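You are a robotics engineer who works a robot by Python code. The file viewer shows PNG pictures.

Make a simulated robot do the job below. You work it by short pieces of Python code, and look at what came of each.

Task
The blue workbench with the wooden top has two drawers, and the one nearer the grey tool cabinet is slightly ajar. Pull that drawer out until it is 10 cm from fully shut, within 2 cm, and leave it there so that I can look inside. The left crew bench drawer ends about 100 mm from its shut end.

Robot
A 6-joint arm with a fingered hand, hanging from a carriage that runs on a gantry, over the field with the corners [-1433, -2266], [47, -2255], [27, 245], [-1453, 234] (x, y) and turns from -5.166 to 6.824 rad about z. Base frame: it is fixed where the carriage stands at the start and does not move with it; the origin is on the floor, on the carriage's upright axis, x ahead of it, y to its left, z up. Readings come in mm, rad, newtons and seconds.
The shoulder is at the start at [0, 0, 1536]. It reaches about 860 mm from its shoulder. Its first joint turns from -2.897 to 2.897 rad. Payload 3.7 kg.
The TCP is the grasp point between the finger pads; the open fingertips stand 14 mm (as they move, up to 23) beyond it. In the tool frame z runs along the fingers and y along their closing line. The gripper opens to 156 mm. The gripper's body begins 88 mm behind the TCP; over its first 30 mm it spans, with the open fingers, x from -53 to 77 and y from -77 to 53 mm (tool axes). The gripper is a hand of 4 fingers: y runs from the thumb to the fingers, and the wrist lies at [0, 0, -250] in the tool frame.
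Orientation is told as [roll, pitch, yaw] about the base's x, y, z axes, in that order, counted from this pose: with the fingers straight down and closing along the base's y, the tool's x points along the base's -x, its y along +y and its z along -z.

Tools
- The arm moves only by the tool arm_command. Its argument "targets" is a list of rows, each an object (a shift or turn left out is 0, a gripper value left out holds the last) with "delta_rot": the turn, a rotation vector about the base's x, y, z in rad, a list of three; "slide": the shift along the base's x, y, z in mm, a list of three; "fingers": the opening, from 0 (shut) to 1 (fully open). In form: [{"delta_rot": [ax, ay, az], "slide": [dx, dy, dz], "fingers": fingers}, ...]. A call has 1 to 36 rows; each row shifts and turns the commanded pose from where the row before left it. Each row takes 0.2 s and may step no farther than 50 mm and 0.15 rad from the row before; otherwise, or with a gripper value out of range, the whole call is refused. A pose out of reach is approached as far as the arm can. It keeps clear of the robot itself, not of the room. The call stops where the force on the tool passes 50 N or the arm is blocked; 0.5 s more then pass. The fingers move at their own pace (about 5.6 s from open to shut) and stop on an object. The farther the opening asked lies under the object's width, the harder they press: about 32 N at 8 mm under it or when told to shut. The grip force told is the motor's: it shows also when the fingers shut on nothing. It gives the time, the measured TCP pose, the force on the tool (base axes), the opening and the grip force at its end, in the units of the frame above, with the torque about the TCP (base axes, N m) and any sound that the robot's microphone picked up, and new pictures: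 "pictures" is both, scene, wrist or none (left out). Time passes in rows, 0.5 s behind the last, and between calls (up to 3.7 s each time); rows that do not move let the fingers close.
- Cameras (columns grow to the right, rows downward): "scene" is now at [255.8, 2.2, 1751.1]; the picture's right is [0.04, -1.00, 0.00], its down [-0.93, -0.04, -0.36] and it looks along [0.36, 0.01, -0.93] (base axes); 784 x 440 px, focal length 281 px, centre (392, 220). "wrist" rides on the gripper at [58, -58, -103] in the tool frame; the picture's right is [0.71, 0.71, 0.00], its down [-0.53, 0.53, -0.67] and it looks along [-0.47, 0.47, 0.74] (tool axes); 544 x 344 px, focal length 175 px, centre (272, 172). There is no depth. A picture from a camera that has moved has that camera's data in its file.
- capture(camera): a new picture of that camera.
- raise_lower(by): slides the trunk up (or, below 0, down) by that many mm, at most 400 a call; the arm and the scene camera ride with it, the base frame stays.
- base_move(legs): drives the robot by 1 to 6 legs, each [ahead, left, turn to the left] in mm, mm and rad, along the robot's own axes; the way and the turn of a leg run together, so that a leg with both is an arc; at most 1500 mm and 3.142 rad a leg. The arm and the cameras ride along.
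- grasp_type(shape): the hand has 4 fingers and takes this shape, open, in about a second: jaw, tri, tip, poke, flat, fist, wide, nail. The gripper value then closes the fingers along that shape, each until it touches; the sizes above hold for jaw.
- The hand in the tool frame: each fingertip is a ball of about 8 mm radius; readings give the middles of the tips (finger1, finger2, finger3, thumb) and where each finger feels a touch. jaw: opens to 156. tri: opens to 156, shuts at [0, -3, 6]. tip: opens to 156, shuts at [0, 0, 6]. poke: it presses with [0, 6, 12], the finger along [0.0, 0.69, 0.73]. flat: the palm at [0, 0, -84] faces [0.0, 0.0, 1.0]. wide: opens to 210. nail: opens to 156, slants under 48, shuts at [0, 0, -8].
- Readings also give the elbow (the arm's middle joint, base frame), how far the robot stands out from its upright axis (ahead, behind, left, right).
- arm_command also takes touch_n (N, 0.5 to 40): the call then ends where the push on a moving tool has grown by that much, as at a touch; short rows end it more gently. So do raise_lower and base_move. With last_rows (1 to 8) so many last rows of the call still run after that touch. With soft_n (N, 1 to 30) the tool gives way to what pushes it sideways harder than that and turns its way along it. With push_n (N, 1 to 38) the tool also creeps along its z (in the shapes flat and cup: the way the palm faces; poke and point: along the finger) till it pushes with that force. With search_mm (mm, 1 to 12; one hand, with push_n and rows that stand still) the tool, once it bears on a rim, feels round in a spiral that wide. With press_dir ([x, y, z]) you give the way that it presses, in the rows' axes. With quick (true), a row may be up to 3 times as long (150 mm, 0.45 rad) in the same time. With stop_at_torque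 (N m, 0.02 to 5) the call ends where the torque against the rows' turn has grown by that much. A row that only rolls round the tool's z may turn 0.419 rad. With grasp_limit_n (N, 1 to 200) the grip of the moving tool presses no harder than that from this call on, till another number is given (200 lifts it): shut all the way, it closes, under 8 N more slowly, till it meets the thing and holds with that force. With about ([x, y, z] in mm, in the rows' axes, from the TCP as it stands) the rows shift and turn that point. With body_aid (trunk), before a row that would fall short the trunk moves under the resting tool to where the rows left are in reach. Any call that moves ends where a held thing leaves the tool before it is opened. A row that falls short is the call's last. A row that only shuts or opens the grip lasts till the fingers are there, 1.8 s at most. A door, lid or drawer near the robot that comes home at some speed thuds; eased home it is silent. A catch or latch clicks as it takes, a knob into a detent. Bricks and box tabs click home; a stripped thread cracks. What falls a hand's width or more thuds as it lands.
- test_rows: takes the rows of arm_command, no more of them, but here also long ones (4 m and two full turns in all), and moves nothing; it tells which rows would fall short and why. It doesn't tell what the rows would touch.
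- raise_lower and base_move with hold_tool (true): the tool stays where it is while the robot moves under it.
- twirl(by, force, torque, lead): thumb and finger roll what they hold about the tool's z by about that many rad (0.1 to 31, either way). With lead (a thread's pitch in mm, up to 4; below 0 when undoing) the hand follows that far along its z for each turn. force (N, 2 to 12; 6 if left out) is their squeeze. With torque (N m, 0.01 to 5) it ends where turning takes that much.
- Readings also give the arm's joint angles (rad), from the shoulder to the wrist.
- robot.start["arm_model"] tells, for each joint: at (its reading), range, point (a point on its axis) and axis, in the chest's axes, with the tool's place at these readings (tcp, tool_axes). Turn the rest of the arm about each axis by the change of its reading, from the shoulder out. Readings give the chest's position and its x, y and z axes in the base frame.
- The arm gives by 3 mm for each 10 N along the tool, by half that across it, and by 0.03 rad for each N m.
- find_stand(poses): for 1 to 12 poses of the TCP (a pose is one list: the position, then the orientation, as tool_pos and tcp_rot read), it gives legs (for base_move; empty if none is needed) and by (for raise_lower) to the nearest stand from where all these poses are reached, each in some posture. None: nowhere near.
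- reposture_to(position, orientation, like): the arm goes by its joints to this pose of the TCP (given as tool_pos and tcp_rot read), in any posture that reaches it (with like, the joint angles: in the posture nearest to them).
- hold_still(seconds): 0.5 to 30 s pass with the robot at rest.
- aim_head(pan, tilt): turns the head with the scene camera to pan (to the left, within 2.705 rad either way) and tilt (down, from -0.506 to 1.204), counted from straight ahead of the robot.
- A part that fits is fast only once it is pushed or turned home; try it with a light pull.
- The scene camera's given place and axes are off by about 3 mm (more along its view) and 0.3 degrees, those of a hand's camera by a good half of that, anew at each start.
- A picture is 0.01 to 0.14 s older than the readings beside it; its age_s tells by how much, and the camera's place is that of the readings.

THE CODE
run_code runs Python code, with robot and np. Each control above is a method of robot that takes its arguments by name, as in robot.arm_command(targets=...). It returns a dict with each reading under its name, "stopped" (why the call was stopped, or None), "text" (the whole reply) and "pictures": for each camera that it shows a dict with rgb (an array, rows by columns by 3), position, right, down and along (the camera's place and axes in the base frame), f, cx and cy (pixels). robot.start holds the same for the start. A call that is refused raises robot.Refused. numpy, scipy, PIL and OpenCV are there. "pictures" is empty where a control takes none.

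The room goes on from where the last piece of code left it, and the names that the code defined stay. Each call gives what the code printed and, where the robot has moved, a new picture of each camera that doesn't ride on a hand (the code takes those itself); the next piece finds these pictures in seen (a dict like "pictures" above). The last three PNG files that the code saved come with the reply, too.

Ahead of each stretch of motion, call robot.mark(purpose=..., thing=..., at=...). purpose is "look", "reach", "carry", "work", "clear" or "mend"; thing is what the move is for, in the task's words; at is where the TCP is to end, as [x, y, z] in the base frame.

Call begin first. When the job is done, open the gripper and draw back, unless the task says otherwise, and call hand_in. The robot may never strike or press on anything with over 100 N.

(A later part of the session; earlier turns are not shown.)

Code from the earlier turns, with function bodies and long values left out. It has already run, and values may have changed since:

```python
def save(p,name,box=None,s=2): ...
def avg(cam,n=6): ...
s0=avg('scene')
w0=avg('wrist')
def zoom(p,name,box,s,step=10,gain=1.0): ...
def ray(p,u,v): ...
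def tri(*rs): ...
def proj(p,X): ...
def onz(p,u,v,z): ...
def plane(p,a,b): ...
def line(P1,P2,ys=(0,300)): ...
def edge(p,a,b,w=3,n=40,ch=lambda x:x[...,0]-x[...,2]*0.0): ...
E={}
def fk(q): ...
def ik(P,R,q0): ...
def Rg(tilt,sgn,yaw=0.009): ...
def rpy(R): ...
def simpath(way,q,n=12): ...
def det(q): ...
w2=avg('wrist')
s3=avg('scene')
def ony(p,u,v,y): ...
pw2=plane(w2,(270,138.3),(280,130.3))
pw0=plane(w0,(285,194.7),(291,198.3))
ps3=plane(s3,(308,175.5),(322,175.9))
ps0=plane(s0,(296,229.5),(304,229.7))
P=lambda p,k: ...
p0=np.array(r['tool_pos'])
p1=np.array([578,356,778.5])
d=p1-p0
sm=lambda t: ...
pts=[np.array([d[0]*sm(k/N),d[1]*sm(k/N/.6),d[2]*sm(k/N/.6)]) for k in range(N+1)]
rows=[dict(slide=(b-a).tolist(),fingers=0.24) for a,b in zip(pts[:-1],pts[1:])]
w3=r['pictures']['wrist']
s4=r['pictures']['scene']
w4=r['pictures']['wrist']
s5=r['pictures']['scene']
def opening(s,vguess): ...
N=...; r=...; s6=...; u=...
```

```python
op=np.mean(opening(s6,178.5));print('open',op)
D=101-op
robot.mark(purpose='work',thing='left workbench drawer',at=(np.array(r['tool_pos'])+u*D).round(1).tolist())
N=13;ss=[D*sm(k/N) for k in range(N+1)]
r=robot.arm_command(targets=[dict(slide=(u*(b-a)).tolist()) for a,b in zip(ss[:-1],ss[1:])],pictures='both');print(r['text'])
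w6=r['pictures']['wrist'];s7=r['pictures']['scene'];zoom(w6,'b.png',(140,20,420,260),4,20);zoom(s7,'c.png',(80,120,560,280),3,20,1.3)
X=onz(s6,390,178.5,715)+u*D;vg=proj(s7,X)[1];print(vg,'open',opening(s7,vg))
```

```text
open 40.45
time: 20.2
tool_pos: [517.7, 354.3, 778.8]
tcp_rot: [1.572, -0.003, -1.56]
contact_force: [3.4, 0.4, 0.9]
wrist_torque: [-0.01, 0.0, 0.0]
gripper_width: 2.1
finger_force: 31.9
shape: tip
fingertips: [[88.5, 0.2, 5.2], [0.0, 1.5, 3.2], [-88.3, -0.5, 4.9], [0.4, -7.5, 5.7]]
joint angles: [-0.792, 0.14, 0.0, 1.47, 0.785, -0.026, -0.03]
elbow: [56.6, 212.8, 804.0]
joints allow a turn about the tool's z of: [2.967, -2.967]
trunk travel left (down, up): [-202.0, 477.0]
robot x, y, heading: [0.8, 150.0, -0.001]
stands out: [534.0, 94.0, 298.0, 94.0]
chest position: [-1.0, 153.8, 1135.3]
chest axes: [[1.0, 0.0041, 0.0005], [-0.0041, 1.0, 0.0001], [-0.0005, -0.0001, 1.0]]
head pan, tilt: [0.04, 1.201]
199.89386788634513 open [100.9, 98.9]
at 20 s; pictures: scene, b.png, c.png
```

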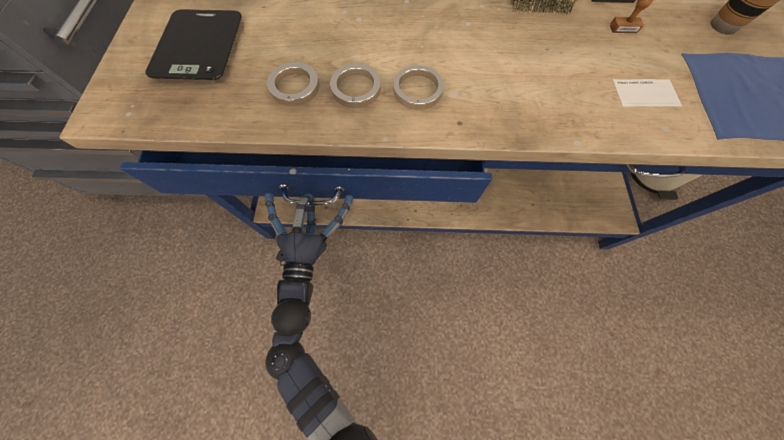

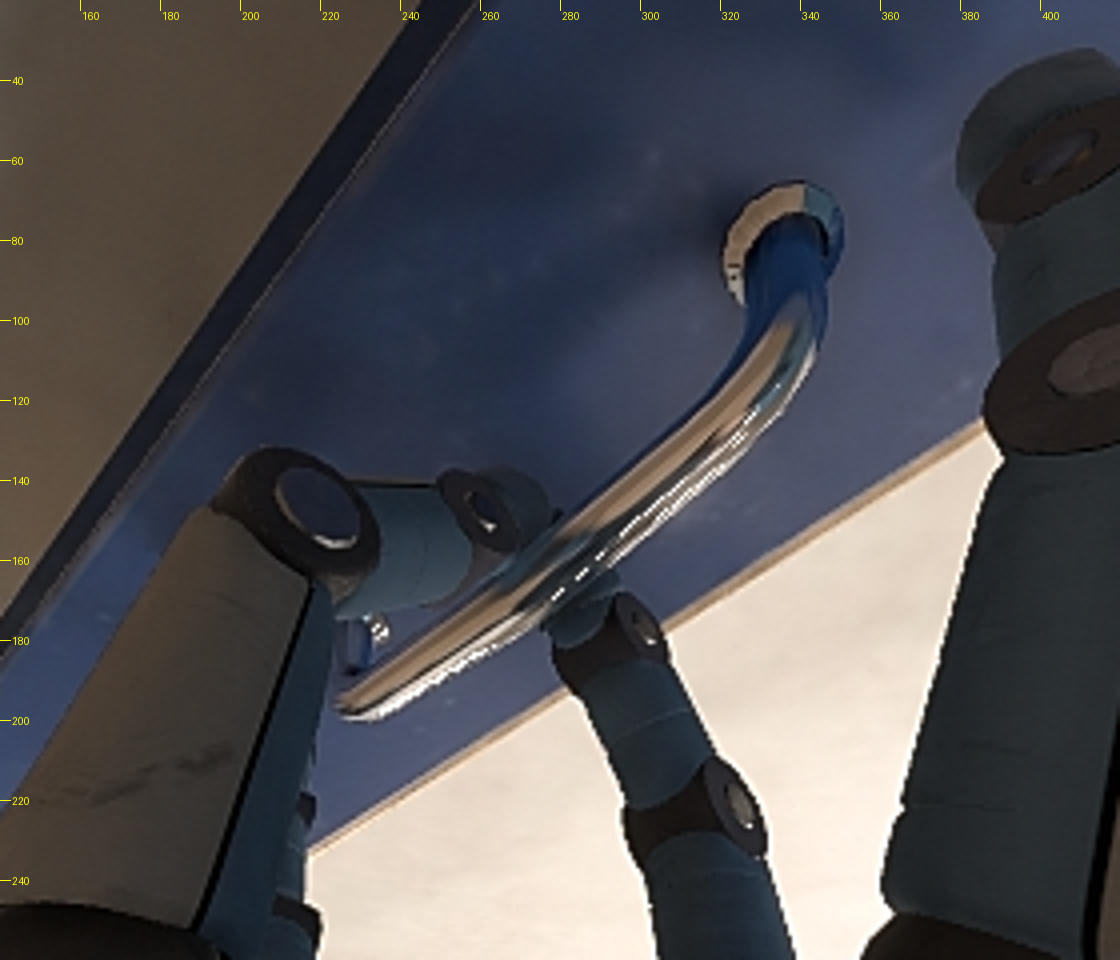

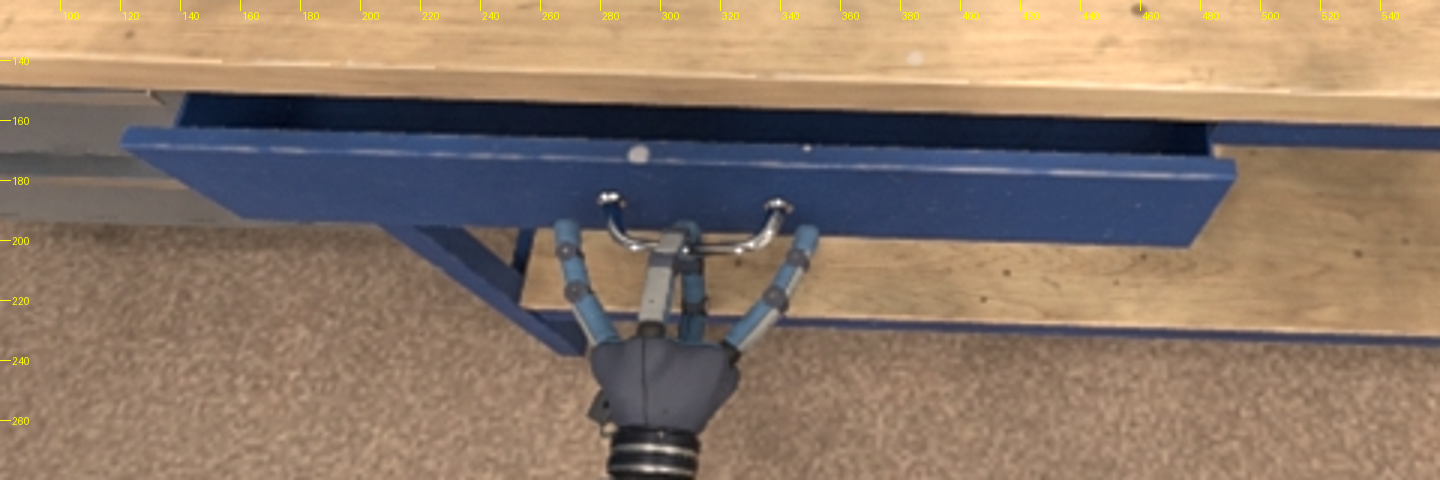

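```python
B=np.array([-120,-1,0.]);N=8
back=[dict(slide=(B*(sm((k+1)/N)-sm(k/N))).tolist(),fingers=(0.27 if k<3 else 0.5)) for k in range(N)]
t=robot.test_rows(targets=back)['text'];print(t)
if t.startswith('every row'):
    robot.mark(purpose='clear',thing='left workbench drawer',at=(np.array(r['tool_pos'])+B).round(1).tolist())
    r=robot.arm_command(targets=[dict(fingers=0.27)]+back,pictures='both');print(r['text'])
    s8=avg('scene');w7=r['pictures']['wrist'];print('open',opening(s8,vg))
    save(s8,'a.png',s=2);save(w7,'b.png',s=2)
    print('right drawer edge before/after',edge(s3,(500,168.3),(612,171.5),2.5),edge(s8,(500,168.3),(612,171.5),2.5))
    print('leg foot',onz(s8,603,249,0),'right front',onz(s8,612,171.5,712))
```

```text
every row is in reach
fingertips at the last pose, as now bent (base frame): [[399.0, 443.0, 779.0], [399.0, 354.0, 781.0], [402.0, 265.0, 780.0], [401.0, 354.0, 772.0]]
time: 23.4
tool_pos: [397.0, 355.5, 779.2]
tcp_rot: [1.571, -0.003, -1.56]
contact_force: [0.3, 0.1, -0.4]
wrist_torque: [-0.02, 0.0, -0.05]
gripper_width: 77.7
finger_force: 0.0
shape: tip
fingertips: [[109.2, 0.6, -7.2], [-0.4, 46.8, 5.7], [-115.6, -0.5, -11.3], [-0.8, -47.4, 5.4]]
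joint angles: [-1.215, -0.059, 0.0, 1.717, 1.208, -0.031, -0.086]
elbow: [5.0, 168.9, 793.1]
joints allow a turn about the tool's z of: [2.967, -2.793]
trunk travel left (down, up): [-202.0, 477.0]
robot x, y, heading: [0.8, 150.0, -0.001]
stands out: [414.0, 94.0, 320.0, 94.0]
chest position: [-1.6, 153.7, 1135.2]
chest axes: [[1.0, 0.0041, -0.0001], [-0.0041, 1.0, 0.0], [0.0001, 0.0, 1.0]]
head pan, tilt: [0.04, 1.201]
open [101.1, 99.0]
right drawer edge before/after (array([499.9996593 , 168.31201697]), array([612.00035746, 171.48739173]), np.float64(0.14358900558968613)) (array([499.99984086, 168.3056186 ]), array([612.00062363, 171.47798271]), np.float64(0.14371869671050458))
leg foot [ 671.63034092 -871.44079036    0.        ] right front [ 664.55663442 -400.36241824  712.        ]
at 23 s; pictures: scene, a.png, b.png
```

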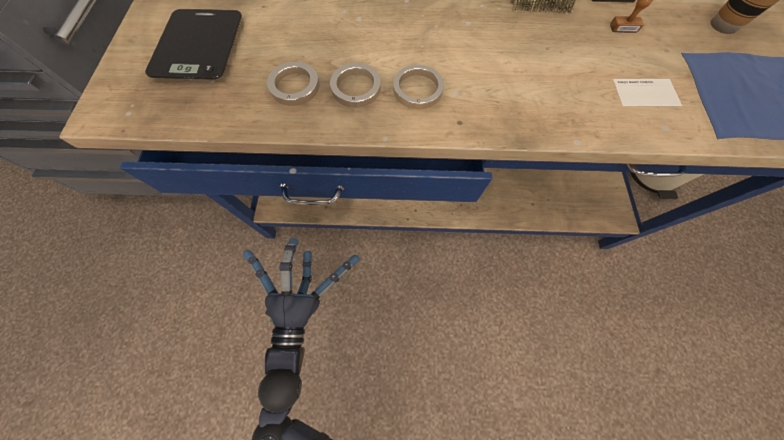

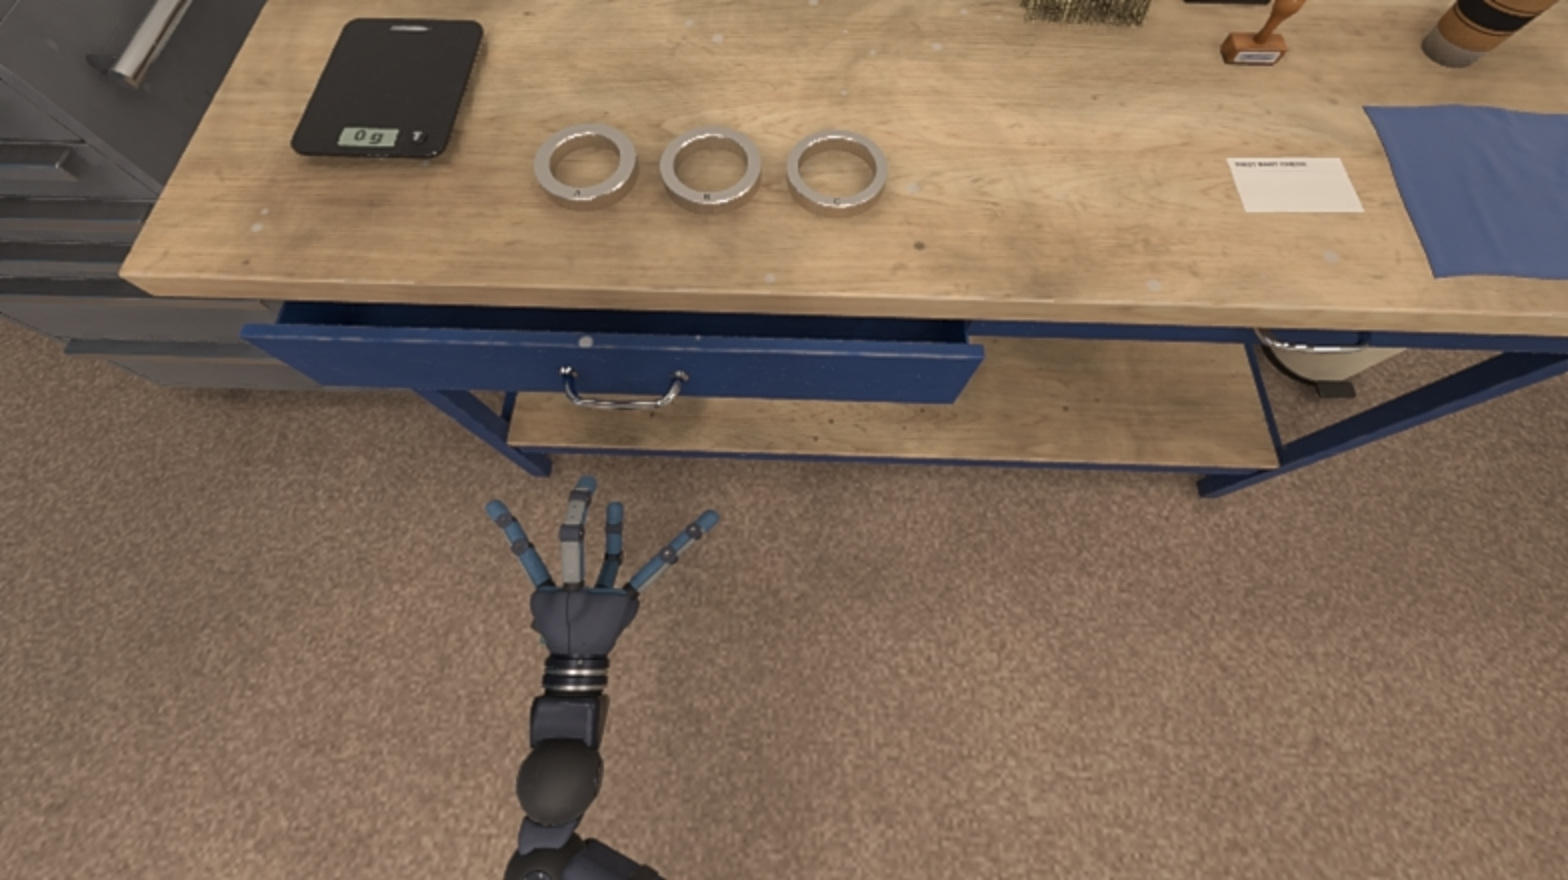

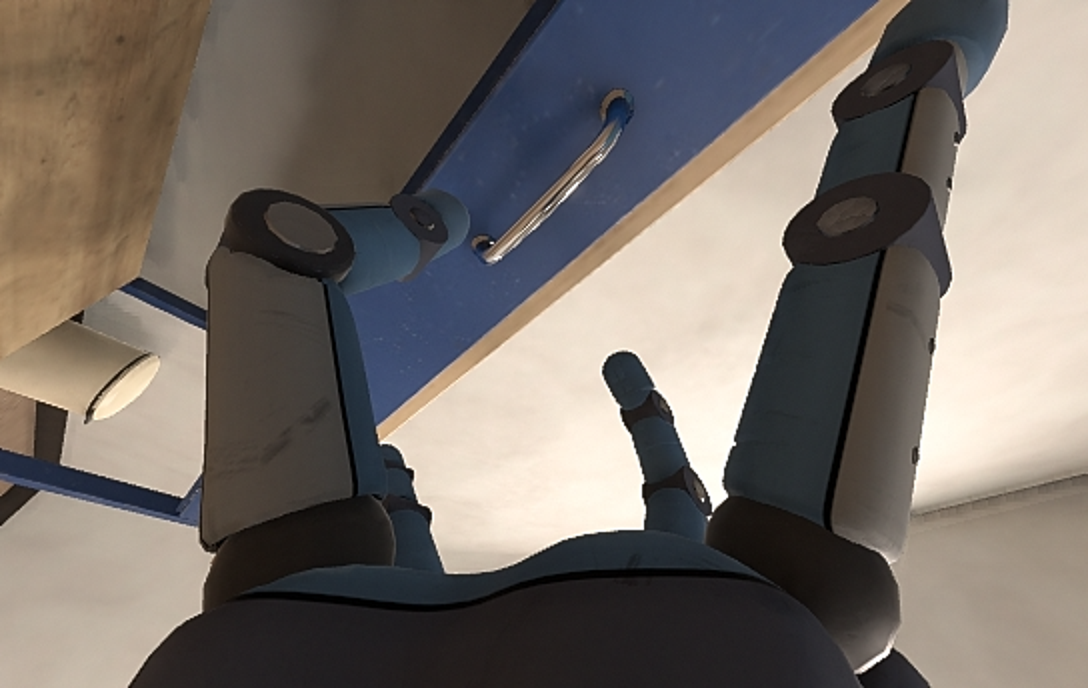

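Request:
hand_in()

```text
Handed in.
```

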